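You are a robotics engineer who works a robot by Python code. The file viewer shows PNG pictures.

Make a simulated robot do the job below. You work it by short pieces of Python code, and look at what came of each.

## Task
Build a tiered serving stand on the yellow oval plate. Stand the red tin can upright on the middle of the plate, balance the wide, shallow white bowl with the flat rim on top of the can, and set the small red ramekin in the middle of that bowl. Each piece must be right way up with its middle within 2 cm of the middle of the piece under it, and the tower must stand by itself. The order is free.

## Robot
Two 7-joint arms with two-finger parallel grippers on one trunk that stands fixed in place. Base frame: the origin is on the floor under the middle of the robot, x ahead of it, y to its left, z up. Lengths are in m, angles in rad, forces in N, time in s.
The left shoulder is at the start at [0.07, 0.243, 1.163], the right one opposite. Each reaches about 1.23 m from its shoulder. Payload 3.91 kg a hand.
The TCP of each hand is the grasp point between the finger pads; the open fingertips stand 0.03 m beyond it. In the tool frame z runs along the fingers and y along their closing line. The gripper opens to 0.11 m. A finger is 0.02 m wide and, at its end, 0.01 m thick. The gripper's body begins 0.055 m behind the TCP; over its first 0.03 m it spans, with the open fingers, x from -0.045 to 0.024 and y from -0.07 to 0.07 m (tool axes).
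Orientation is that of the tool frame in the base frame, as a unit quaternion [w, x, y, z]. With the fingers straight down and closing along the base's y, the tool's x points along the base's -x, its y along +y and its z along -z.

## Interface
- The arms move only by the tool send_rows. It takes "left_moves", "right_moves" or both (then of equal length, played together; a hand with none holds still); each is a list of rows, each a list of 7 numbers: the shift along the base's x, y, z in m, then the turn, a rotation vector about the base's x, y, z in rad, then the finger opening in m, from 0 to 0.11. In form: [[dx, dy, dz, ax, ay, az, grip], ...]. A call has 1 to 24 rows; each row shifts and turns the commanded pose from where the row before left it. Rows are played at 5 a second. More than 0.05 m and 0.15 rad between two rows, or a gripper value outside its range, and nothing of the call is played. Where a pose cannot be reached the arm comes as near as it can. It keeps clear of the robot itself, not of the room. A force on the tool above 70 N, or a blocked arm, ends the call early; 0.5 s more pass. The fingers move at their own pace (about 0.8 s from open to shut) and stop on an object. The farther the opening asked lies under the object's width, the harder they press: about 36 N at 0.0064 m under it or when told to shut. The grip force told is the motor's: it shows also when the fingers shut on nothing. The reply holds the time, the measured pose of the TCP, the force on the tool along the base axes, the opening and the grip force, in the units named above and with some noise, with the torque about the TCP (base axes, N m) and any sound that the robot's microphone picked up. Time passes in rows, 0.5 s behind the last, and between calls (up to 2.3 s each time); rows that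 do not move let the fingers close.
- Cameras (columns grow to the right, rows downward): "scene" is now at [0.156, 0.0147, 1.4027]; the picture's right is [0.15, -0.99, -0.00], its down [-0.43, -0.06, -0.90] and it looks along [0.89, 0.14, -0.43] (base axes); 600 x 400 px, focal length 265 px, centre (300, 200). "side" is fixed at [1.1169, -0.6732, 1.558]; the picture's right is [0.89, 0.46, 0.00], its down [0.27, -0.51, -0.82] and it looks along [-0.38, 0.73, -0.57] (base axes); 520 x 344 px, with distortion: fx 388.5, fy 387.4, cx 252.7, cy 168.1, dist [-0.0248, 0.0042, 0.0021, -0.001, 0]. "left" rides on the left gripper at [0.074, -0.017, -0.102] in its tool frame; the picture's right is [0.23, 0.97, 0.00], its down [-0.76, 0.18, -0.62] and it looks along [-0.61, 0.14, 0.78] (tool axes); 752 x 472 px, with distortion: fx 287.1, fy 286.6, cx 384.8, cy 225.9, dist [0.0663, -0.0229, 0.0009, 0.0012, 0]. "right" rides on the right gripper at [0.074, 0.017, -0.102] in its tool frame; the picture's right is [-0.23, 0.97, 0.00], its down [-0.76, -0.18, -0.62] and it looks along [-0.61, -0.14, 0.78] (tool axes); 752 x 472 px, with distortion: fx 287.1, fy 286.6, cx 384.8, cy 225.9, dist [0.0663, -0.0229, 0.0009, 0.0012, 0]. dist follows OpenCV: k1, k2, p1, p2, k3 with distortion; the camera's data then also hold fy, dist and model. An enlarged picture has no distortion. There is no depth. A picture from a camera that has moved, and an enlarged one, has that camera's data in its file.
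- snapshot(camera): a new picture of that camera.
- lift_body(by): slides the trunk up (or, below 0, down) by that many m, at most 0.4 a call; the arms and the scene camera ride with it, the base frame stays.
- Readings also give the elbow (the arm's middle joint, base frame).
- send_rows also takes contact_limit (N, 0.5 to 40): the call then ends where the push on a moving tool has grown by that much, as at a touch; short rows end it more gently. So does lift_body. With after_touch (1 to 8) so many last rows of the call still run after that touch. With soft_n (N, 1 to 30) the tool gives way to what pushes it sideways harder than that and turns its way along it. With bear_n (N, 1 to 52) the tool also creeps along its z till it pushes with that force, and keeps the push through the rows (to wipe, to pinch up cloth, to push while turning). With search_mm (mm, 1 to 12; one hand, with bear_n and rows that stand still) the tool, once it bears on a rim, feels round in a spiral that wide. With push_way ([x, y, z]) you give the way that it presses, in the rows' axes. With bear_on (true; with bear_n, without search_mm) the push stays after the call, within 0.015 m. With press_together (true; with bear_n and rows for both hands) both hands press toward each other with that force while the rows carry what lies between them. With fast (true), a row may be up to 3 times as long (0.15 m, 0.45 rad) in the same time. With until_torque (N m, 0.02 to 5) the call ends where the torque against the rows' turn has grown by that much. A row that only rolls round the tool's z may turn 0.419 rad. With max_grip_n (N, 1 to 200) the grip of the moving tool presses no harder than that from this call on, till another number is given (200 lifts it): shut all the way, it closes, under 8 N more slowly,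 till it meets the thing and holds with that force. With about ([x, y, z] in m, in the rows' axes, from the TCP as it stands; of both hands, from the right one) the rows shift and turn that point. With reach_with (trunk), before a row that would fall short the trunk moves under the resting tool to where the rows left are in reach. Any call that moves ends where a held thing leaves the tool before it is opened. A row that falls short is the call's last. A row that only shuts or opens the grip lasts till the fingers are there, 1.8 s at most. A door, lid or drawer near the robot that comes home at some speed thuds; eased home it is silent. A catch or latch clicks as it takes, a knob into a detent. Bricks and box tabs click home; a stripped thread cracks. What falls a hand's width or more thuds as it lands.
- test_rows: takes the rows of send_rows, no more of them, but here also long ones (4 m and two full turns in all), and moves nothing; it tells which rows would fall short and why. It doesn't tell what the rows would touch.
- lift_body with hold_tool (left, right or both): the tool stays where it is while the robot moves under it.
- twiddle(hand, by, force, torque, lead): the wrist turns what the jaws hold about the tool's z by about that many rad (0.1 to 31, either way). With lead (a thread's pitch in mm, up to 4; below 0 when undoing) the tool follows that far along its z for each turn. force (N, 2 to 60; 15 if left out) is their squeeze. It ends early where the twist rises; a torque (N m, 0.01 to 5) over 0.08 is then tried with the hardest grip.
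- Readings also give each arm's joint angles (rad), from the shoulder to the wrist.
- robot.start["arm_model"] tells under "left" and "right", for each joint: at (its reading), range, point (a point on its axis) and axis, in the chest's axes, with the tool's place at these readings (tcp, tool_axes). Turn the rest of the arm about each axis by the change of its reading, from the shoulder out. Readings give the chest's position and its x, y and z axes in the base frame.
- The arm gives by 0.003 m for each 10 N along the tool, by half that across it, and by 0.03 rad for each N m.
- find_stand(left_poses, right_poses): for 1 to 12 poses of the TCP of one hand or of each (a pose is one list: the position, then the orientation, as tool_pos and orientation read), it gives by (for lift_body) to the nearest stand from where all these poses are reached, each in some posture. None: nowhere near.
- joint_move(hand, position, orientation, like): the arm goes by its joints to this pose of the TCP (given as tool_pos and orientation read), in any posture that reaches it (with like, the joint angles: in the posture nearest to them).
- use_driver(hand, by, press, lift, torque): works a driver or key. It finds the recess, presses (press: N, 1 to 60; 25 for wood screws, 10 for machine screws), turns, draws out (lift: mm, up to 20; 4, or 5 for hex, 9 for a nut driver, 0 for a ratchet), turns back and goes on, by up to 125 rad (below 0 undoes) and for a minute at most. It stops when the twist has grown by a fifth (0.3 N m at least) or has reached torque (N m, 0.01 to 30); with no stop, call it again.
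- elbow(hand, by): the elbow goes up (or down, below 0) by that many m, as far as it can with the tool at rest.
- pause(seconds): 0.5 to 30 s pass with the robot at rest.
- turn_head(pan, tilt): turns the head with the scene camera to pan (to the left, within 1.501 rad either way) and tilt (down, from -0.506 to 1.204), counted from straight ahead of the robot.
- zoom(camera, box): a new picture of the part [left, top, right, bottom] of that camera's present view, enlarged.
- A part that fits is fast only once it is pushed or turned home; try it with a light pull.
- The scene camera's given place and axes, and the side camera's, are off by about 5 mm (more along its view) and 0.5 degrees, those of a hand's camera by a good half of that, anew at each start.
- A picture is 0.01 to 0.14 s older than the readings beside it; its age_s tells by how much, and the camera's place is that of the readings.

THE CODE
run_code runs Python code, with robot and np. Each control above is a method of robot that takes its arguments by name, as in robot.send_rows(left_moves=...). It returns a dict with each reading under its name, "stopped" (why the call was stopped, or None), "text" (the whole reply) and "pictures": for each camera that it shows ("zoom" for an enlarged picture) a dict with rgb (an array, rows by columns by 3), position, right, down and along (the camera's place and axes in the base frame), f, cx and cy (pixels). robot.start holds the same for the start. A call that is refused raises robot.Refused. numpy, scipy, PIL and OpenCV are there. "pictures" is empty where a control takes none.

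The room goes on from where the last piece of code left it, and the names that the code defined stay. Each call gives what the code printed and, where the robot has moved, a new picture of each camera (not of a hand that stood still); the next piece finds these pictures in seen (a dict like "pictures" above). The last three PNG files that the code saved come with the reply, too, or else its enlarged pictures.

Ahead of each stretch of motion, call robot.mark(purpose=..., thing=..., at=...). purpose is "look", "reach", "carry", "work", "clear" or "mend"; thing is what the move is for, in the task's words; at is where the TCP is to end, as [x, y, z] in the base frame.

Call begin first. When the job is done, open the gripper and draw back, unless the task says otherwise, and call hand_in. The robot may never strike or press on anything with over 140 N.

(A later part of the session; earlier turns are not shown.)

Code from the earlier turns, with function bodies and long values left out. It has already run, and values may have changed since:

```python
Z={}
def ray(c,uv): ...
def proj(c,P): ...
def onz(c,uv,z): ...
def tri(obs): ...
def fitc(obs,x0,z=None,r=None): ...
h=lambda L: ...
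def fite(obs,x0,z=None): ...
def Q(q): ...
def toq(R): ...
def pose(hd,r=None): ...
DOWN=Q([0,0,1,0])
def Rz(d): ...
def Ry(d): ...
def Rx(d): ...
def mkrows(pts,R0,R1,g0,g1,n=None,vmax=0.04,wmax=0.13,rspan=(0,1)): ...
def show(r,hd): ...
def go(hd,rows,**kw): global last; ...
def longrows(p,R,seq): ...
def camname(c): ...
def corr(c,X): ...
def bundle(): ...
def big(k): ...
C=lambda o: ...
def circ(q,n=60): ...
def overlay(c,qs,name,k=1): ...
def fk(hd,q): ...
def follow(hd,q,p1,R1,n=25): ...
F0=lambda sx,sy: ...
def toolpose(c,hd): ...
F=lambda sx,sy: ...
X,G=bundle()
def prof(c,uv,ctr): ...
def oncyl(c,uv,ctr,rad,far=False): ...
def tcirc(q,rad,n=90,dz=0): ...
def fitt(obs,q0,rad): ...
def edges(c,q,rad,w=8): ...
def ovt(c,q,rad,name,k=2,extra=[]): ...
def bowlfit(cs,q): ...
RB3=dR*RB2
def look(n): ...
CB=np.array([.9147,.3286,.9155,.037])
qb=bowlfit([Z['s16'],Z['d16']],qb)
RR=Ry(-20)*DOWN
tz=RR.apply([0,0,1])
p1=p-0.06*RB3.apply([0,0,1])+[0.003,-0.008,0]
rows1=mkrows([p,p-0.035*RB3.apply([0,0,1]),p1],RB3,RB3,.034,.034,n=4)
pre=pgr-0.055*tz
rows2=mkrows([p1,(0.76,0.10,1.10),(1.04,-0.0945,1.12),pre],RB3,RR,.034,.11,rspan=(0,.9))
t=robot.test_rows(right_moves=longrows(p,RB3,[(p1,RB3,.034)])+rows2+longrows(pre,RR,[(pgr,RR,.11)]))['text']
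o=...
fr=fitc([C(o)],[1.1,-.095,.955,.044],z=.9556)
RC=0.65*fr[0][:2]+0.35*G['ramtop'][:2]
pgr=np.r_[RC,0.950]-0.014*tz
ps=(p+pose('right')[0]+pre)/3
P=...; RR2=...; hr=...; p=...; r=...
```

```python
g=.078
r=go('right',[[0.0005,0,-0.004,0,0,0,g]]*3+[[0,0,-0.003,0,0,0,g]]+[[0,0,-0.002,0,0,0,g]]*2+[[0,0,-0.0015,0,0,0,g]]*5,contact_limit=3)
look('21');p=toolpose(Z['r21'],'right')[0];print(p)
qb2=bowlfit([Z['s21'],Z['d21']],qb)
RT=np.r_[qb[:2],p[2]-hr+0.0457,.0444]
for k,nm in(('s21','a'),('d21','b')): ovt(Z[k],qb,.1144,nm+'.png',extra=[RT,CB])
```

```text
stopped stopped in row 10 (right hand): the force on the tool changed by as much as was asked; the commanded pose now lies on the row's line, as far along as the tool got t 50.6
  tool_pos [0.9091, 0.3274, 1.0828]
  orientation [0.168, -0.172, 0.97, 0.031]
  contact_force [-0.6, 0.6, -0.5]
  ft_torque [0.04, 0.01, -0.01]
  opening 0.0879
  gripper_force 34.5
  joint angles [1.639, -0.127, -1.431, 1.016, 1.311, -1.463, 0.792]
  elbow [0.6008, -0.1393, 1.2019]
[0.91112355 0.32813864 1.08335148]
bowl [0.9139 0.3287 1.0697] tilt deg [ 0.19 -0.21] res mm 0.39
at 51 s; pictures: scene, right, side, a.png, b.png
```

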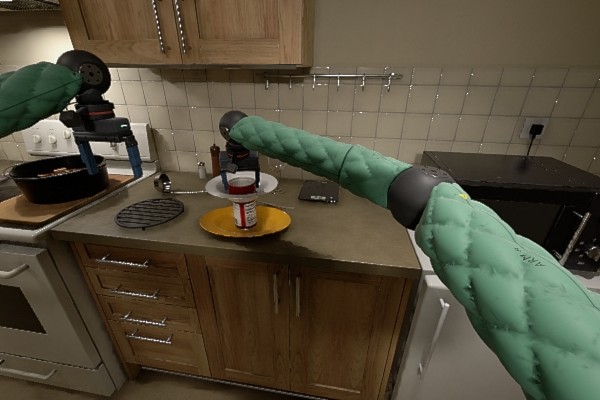

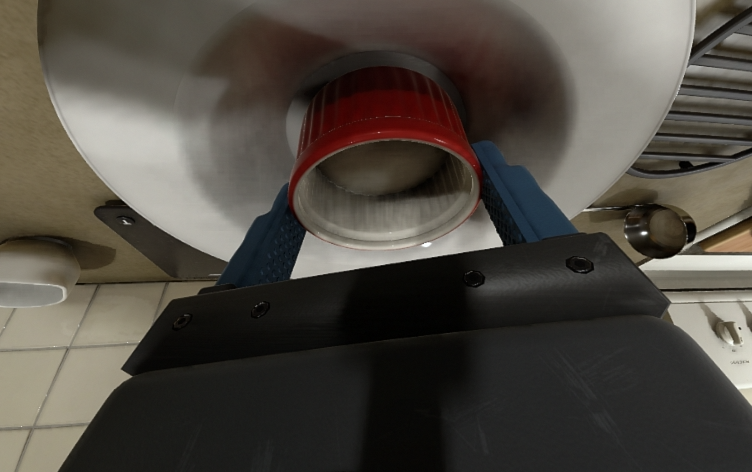

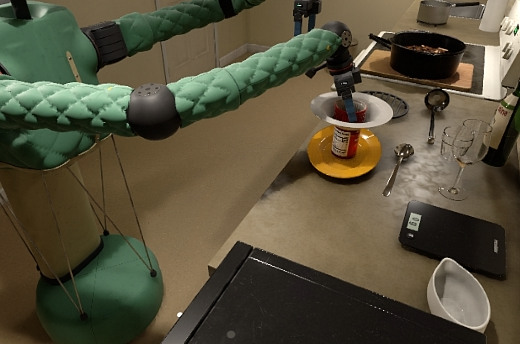

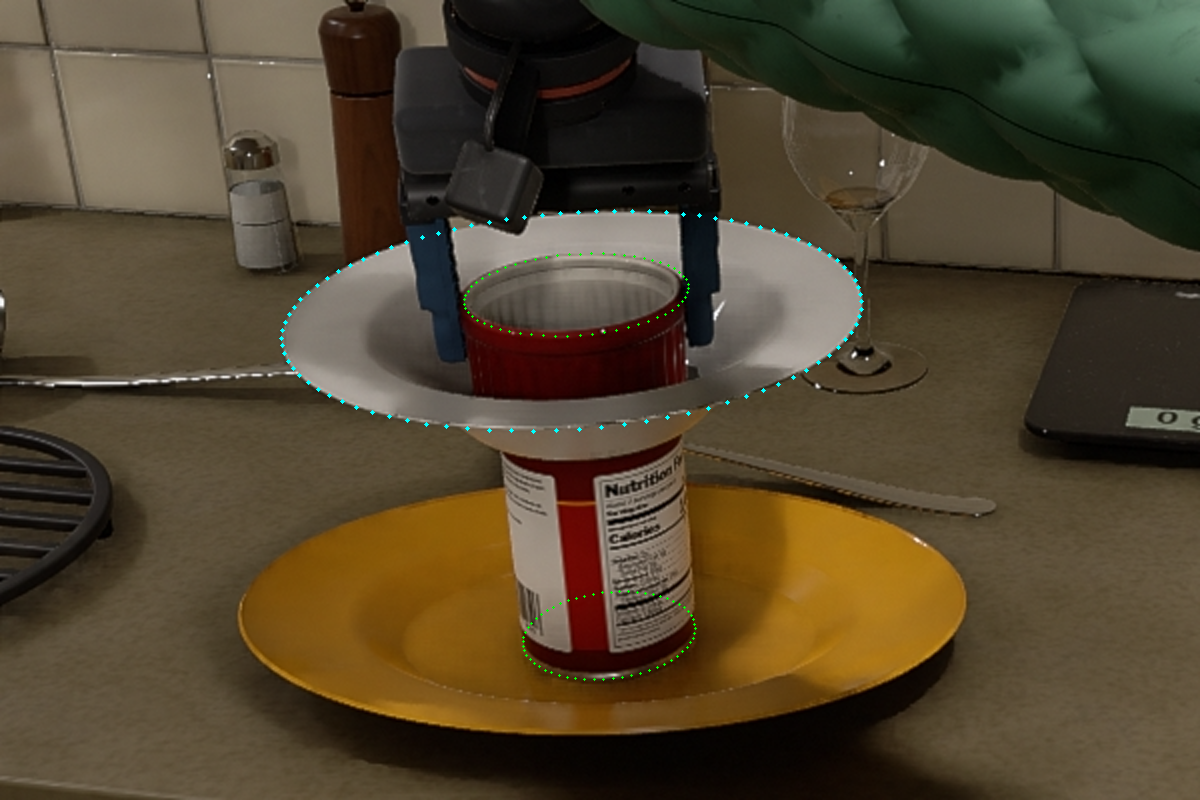

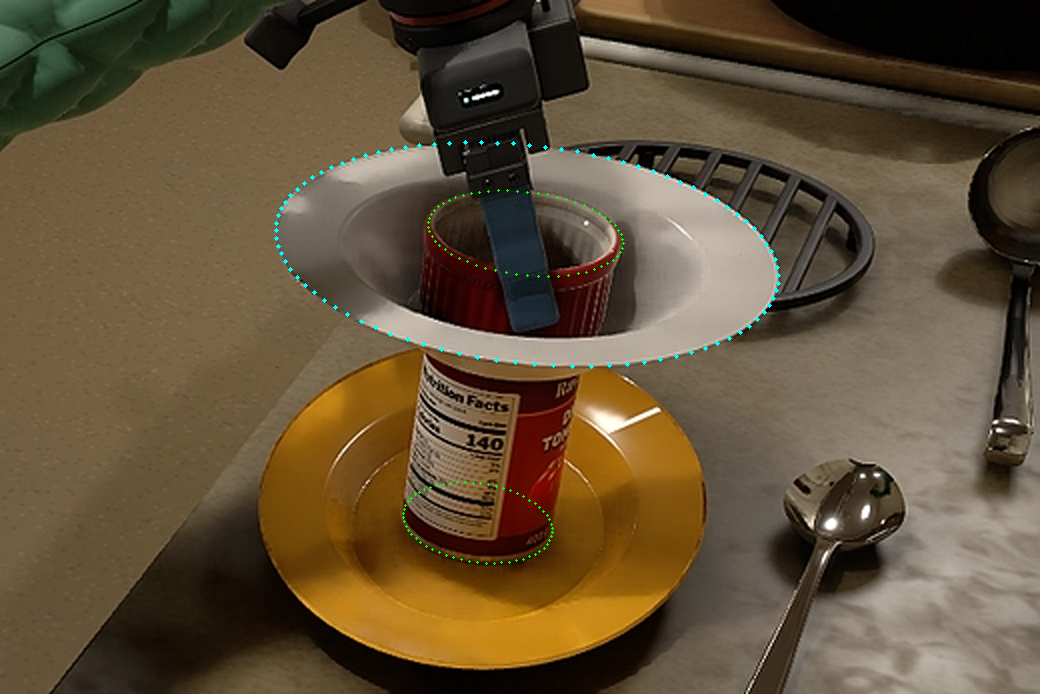

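```python
robot.mark(purpose='clear',thing='small red ramekin',at=[0.75,0.06,1.21])
r=go('right',[[0,0,0,0,0,0,0.100]])
if r['right_opening']>0.096:
    r=go('right',mkrows([p,p+[-0.008,-0.003,0.075],(0.87,0.29,1.21),(0.75,0.06,1.21)],RR2,RR2,.100,.11,vmax=0.035))
Z['s22']=robot.zoom(camera='scene',box=[178,155,313,245])['pictures']['zoom']
Z['d22']=robot.zoom(camera='side',box=[275,82,425,182])['pictures']['zoom']
qb2=bowlfit([Z['s22'],Z['d22']],qb)
for k,nm in(('s22','a'),('d22','b')): ovt(Z[k],qb2,.1144,nm+'.png',extra=[RT,CB,G['platerim']])
```

```text
stopped None t 51.1
  tool_pos [0.9099, 0.3274, 1.0837]
  orientation [0.167, -0.172, 0.97, 0.031]
  contact_force [-0.3, 0.5, 0.6]
  ft_torque [0.0, 0.02, 0.01]
  opening 0.1001
  gripper_force 0.2
  joint angles [1.639, -0.129, -1.431, 1.011, 1.311, -1.464, 0.789]
  elbow [0.5994, -0.1353, 1.2003]
stopped None t 54.3
  tool_pos [0.7493, 0.0605, 1.2114]
  orientation [0.169, -0.171, 0.97, 0.03]
  contact_force [0.5, 0.5, -0.4]
  ft_torque [0.01, -0.02, 0.0]
  opening 0.1087
  gripper_force 0.1
  joint angles [1.705, 0.421, -1.274, 1.796, 1.466, -1.698, 1.007]
  elbow [0.5709, -0.4284, 1.2376]
bowl [0.9143 0.3287 1.0697] tilt deg [0.12 0.01] res mm 0.55
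at 54 s; pictures: scene, right, side, a.png, b.png
```

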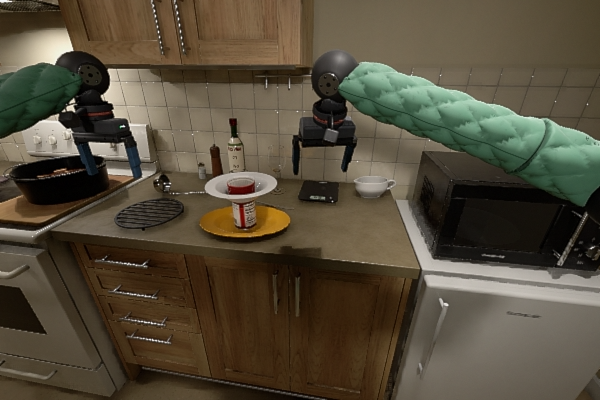

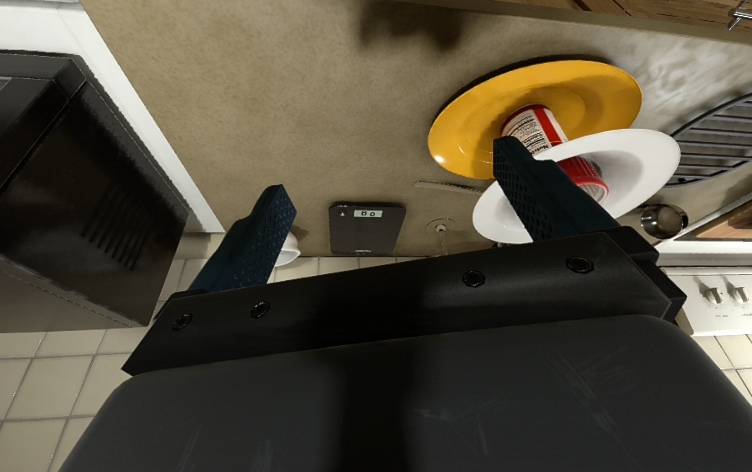

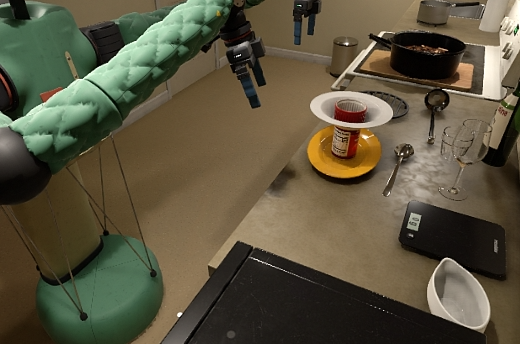

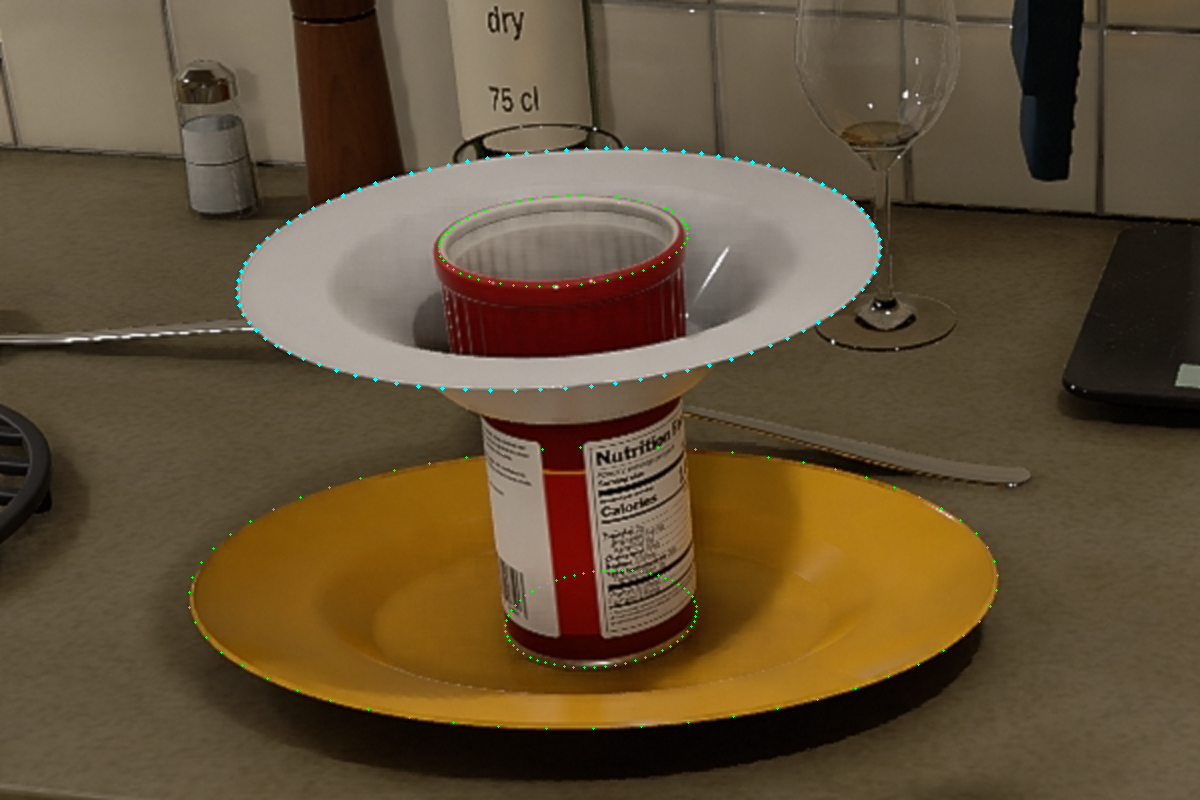

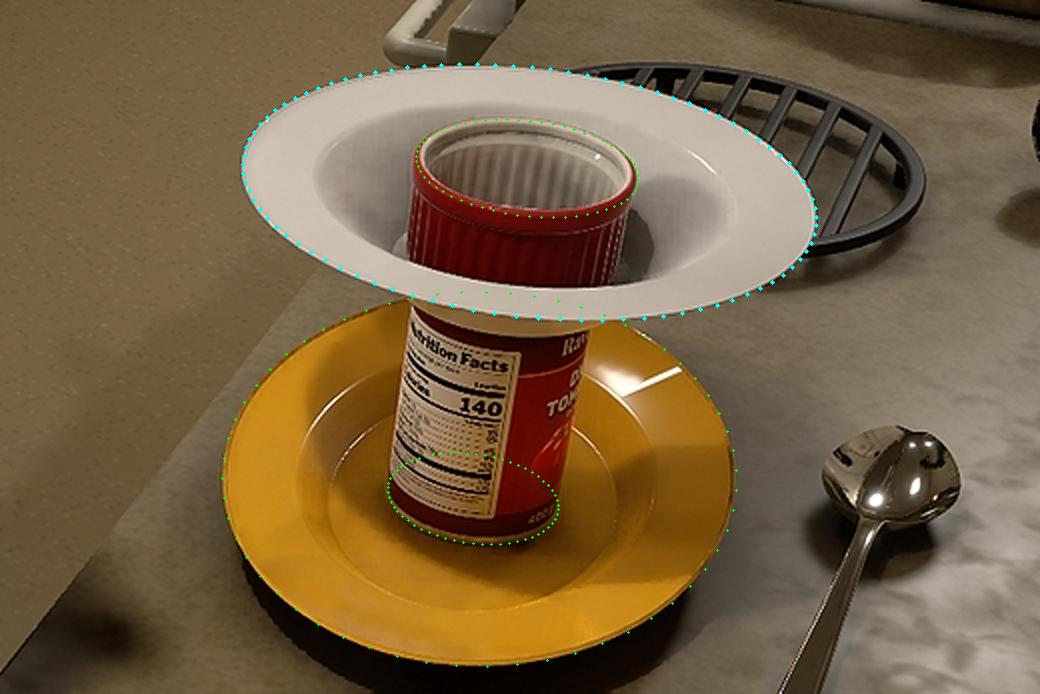

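Request:
hand_in()

```text
Handed in.
```

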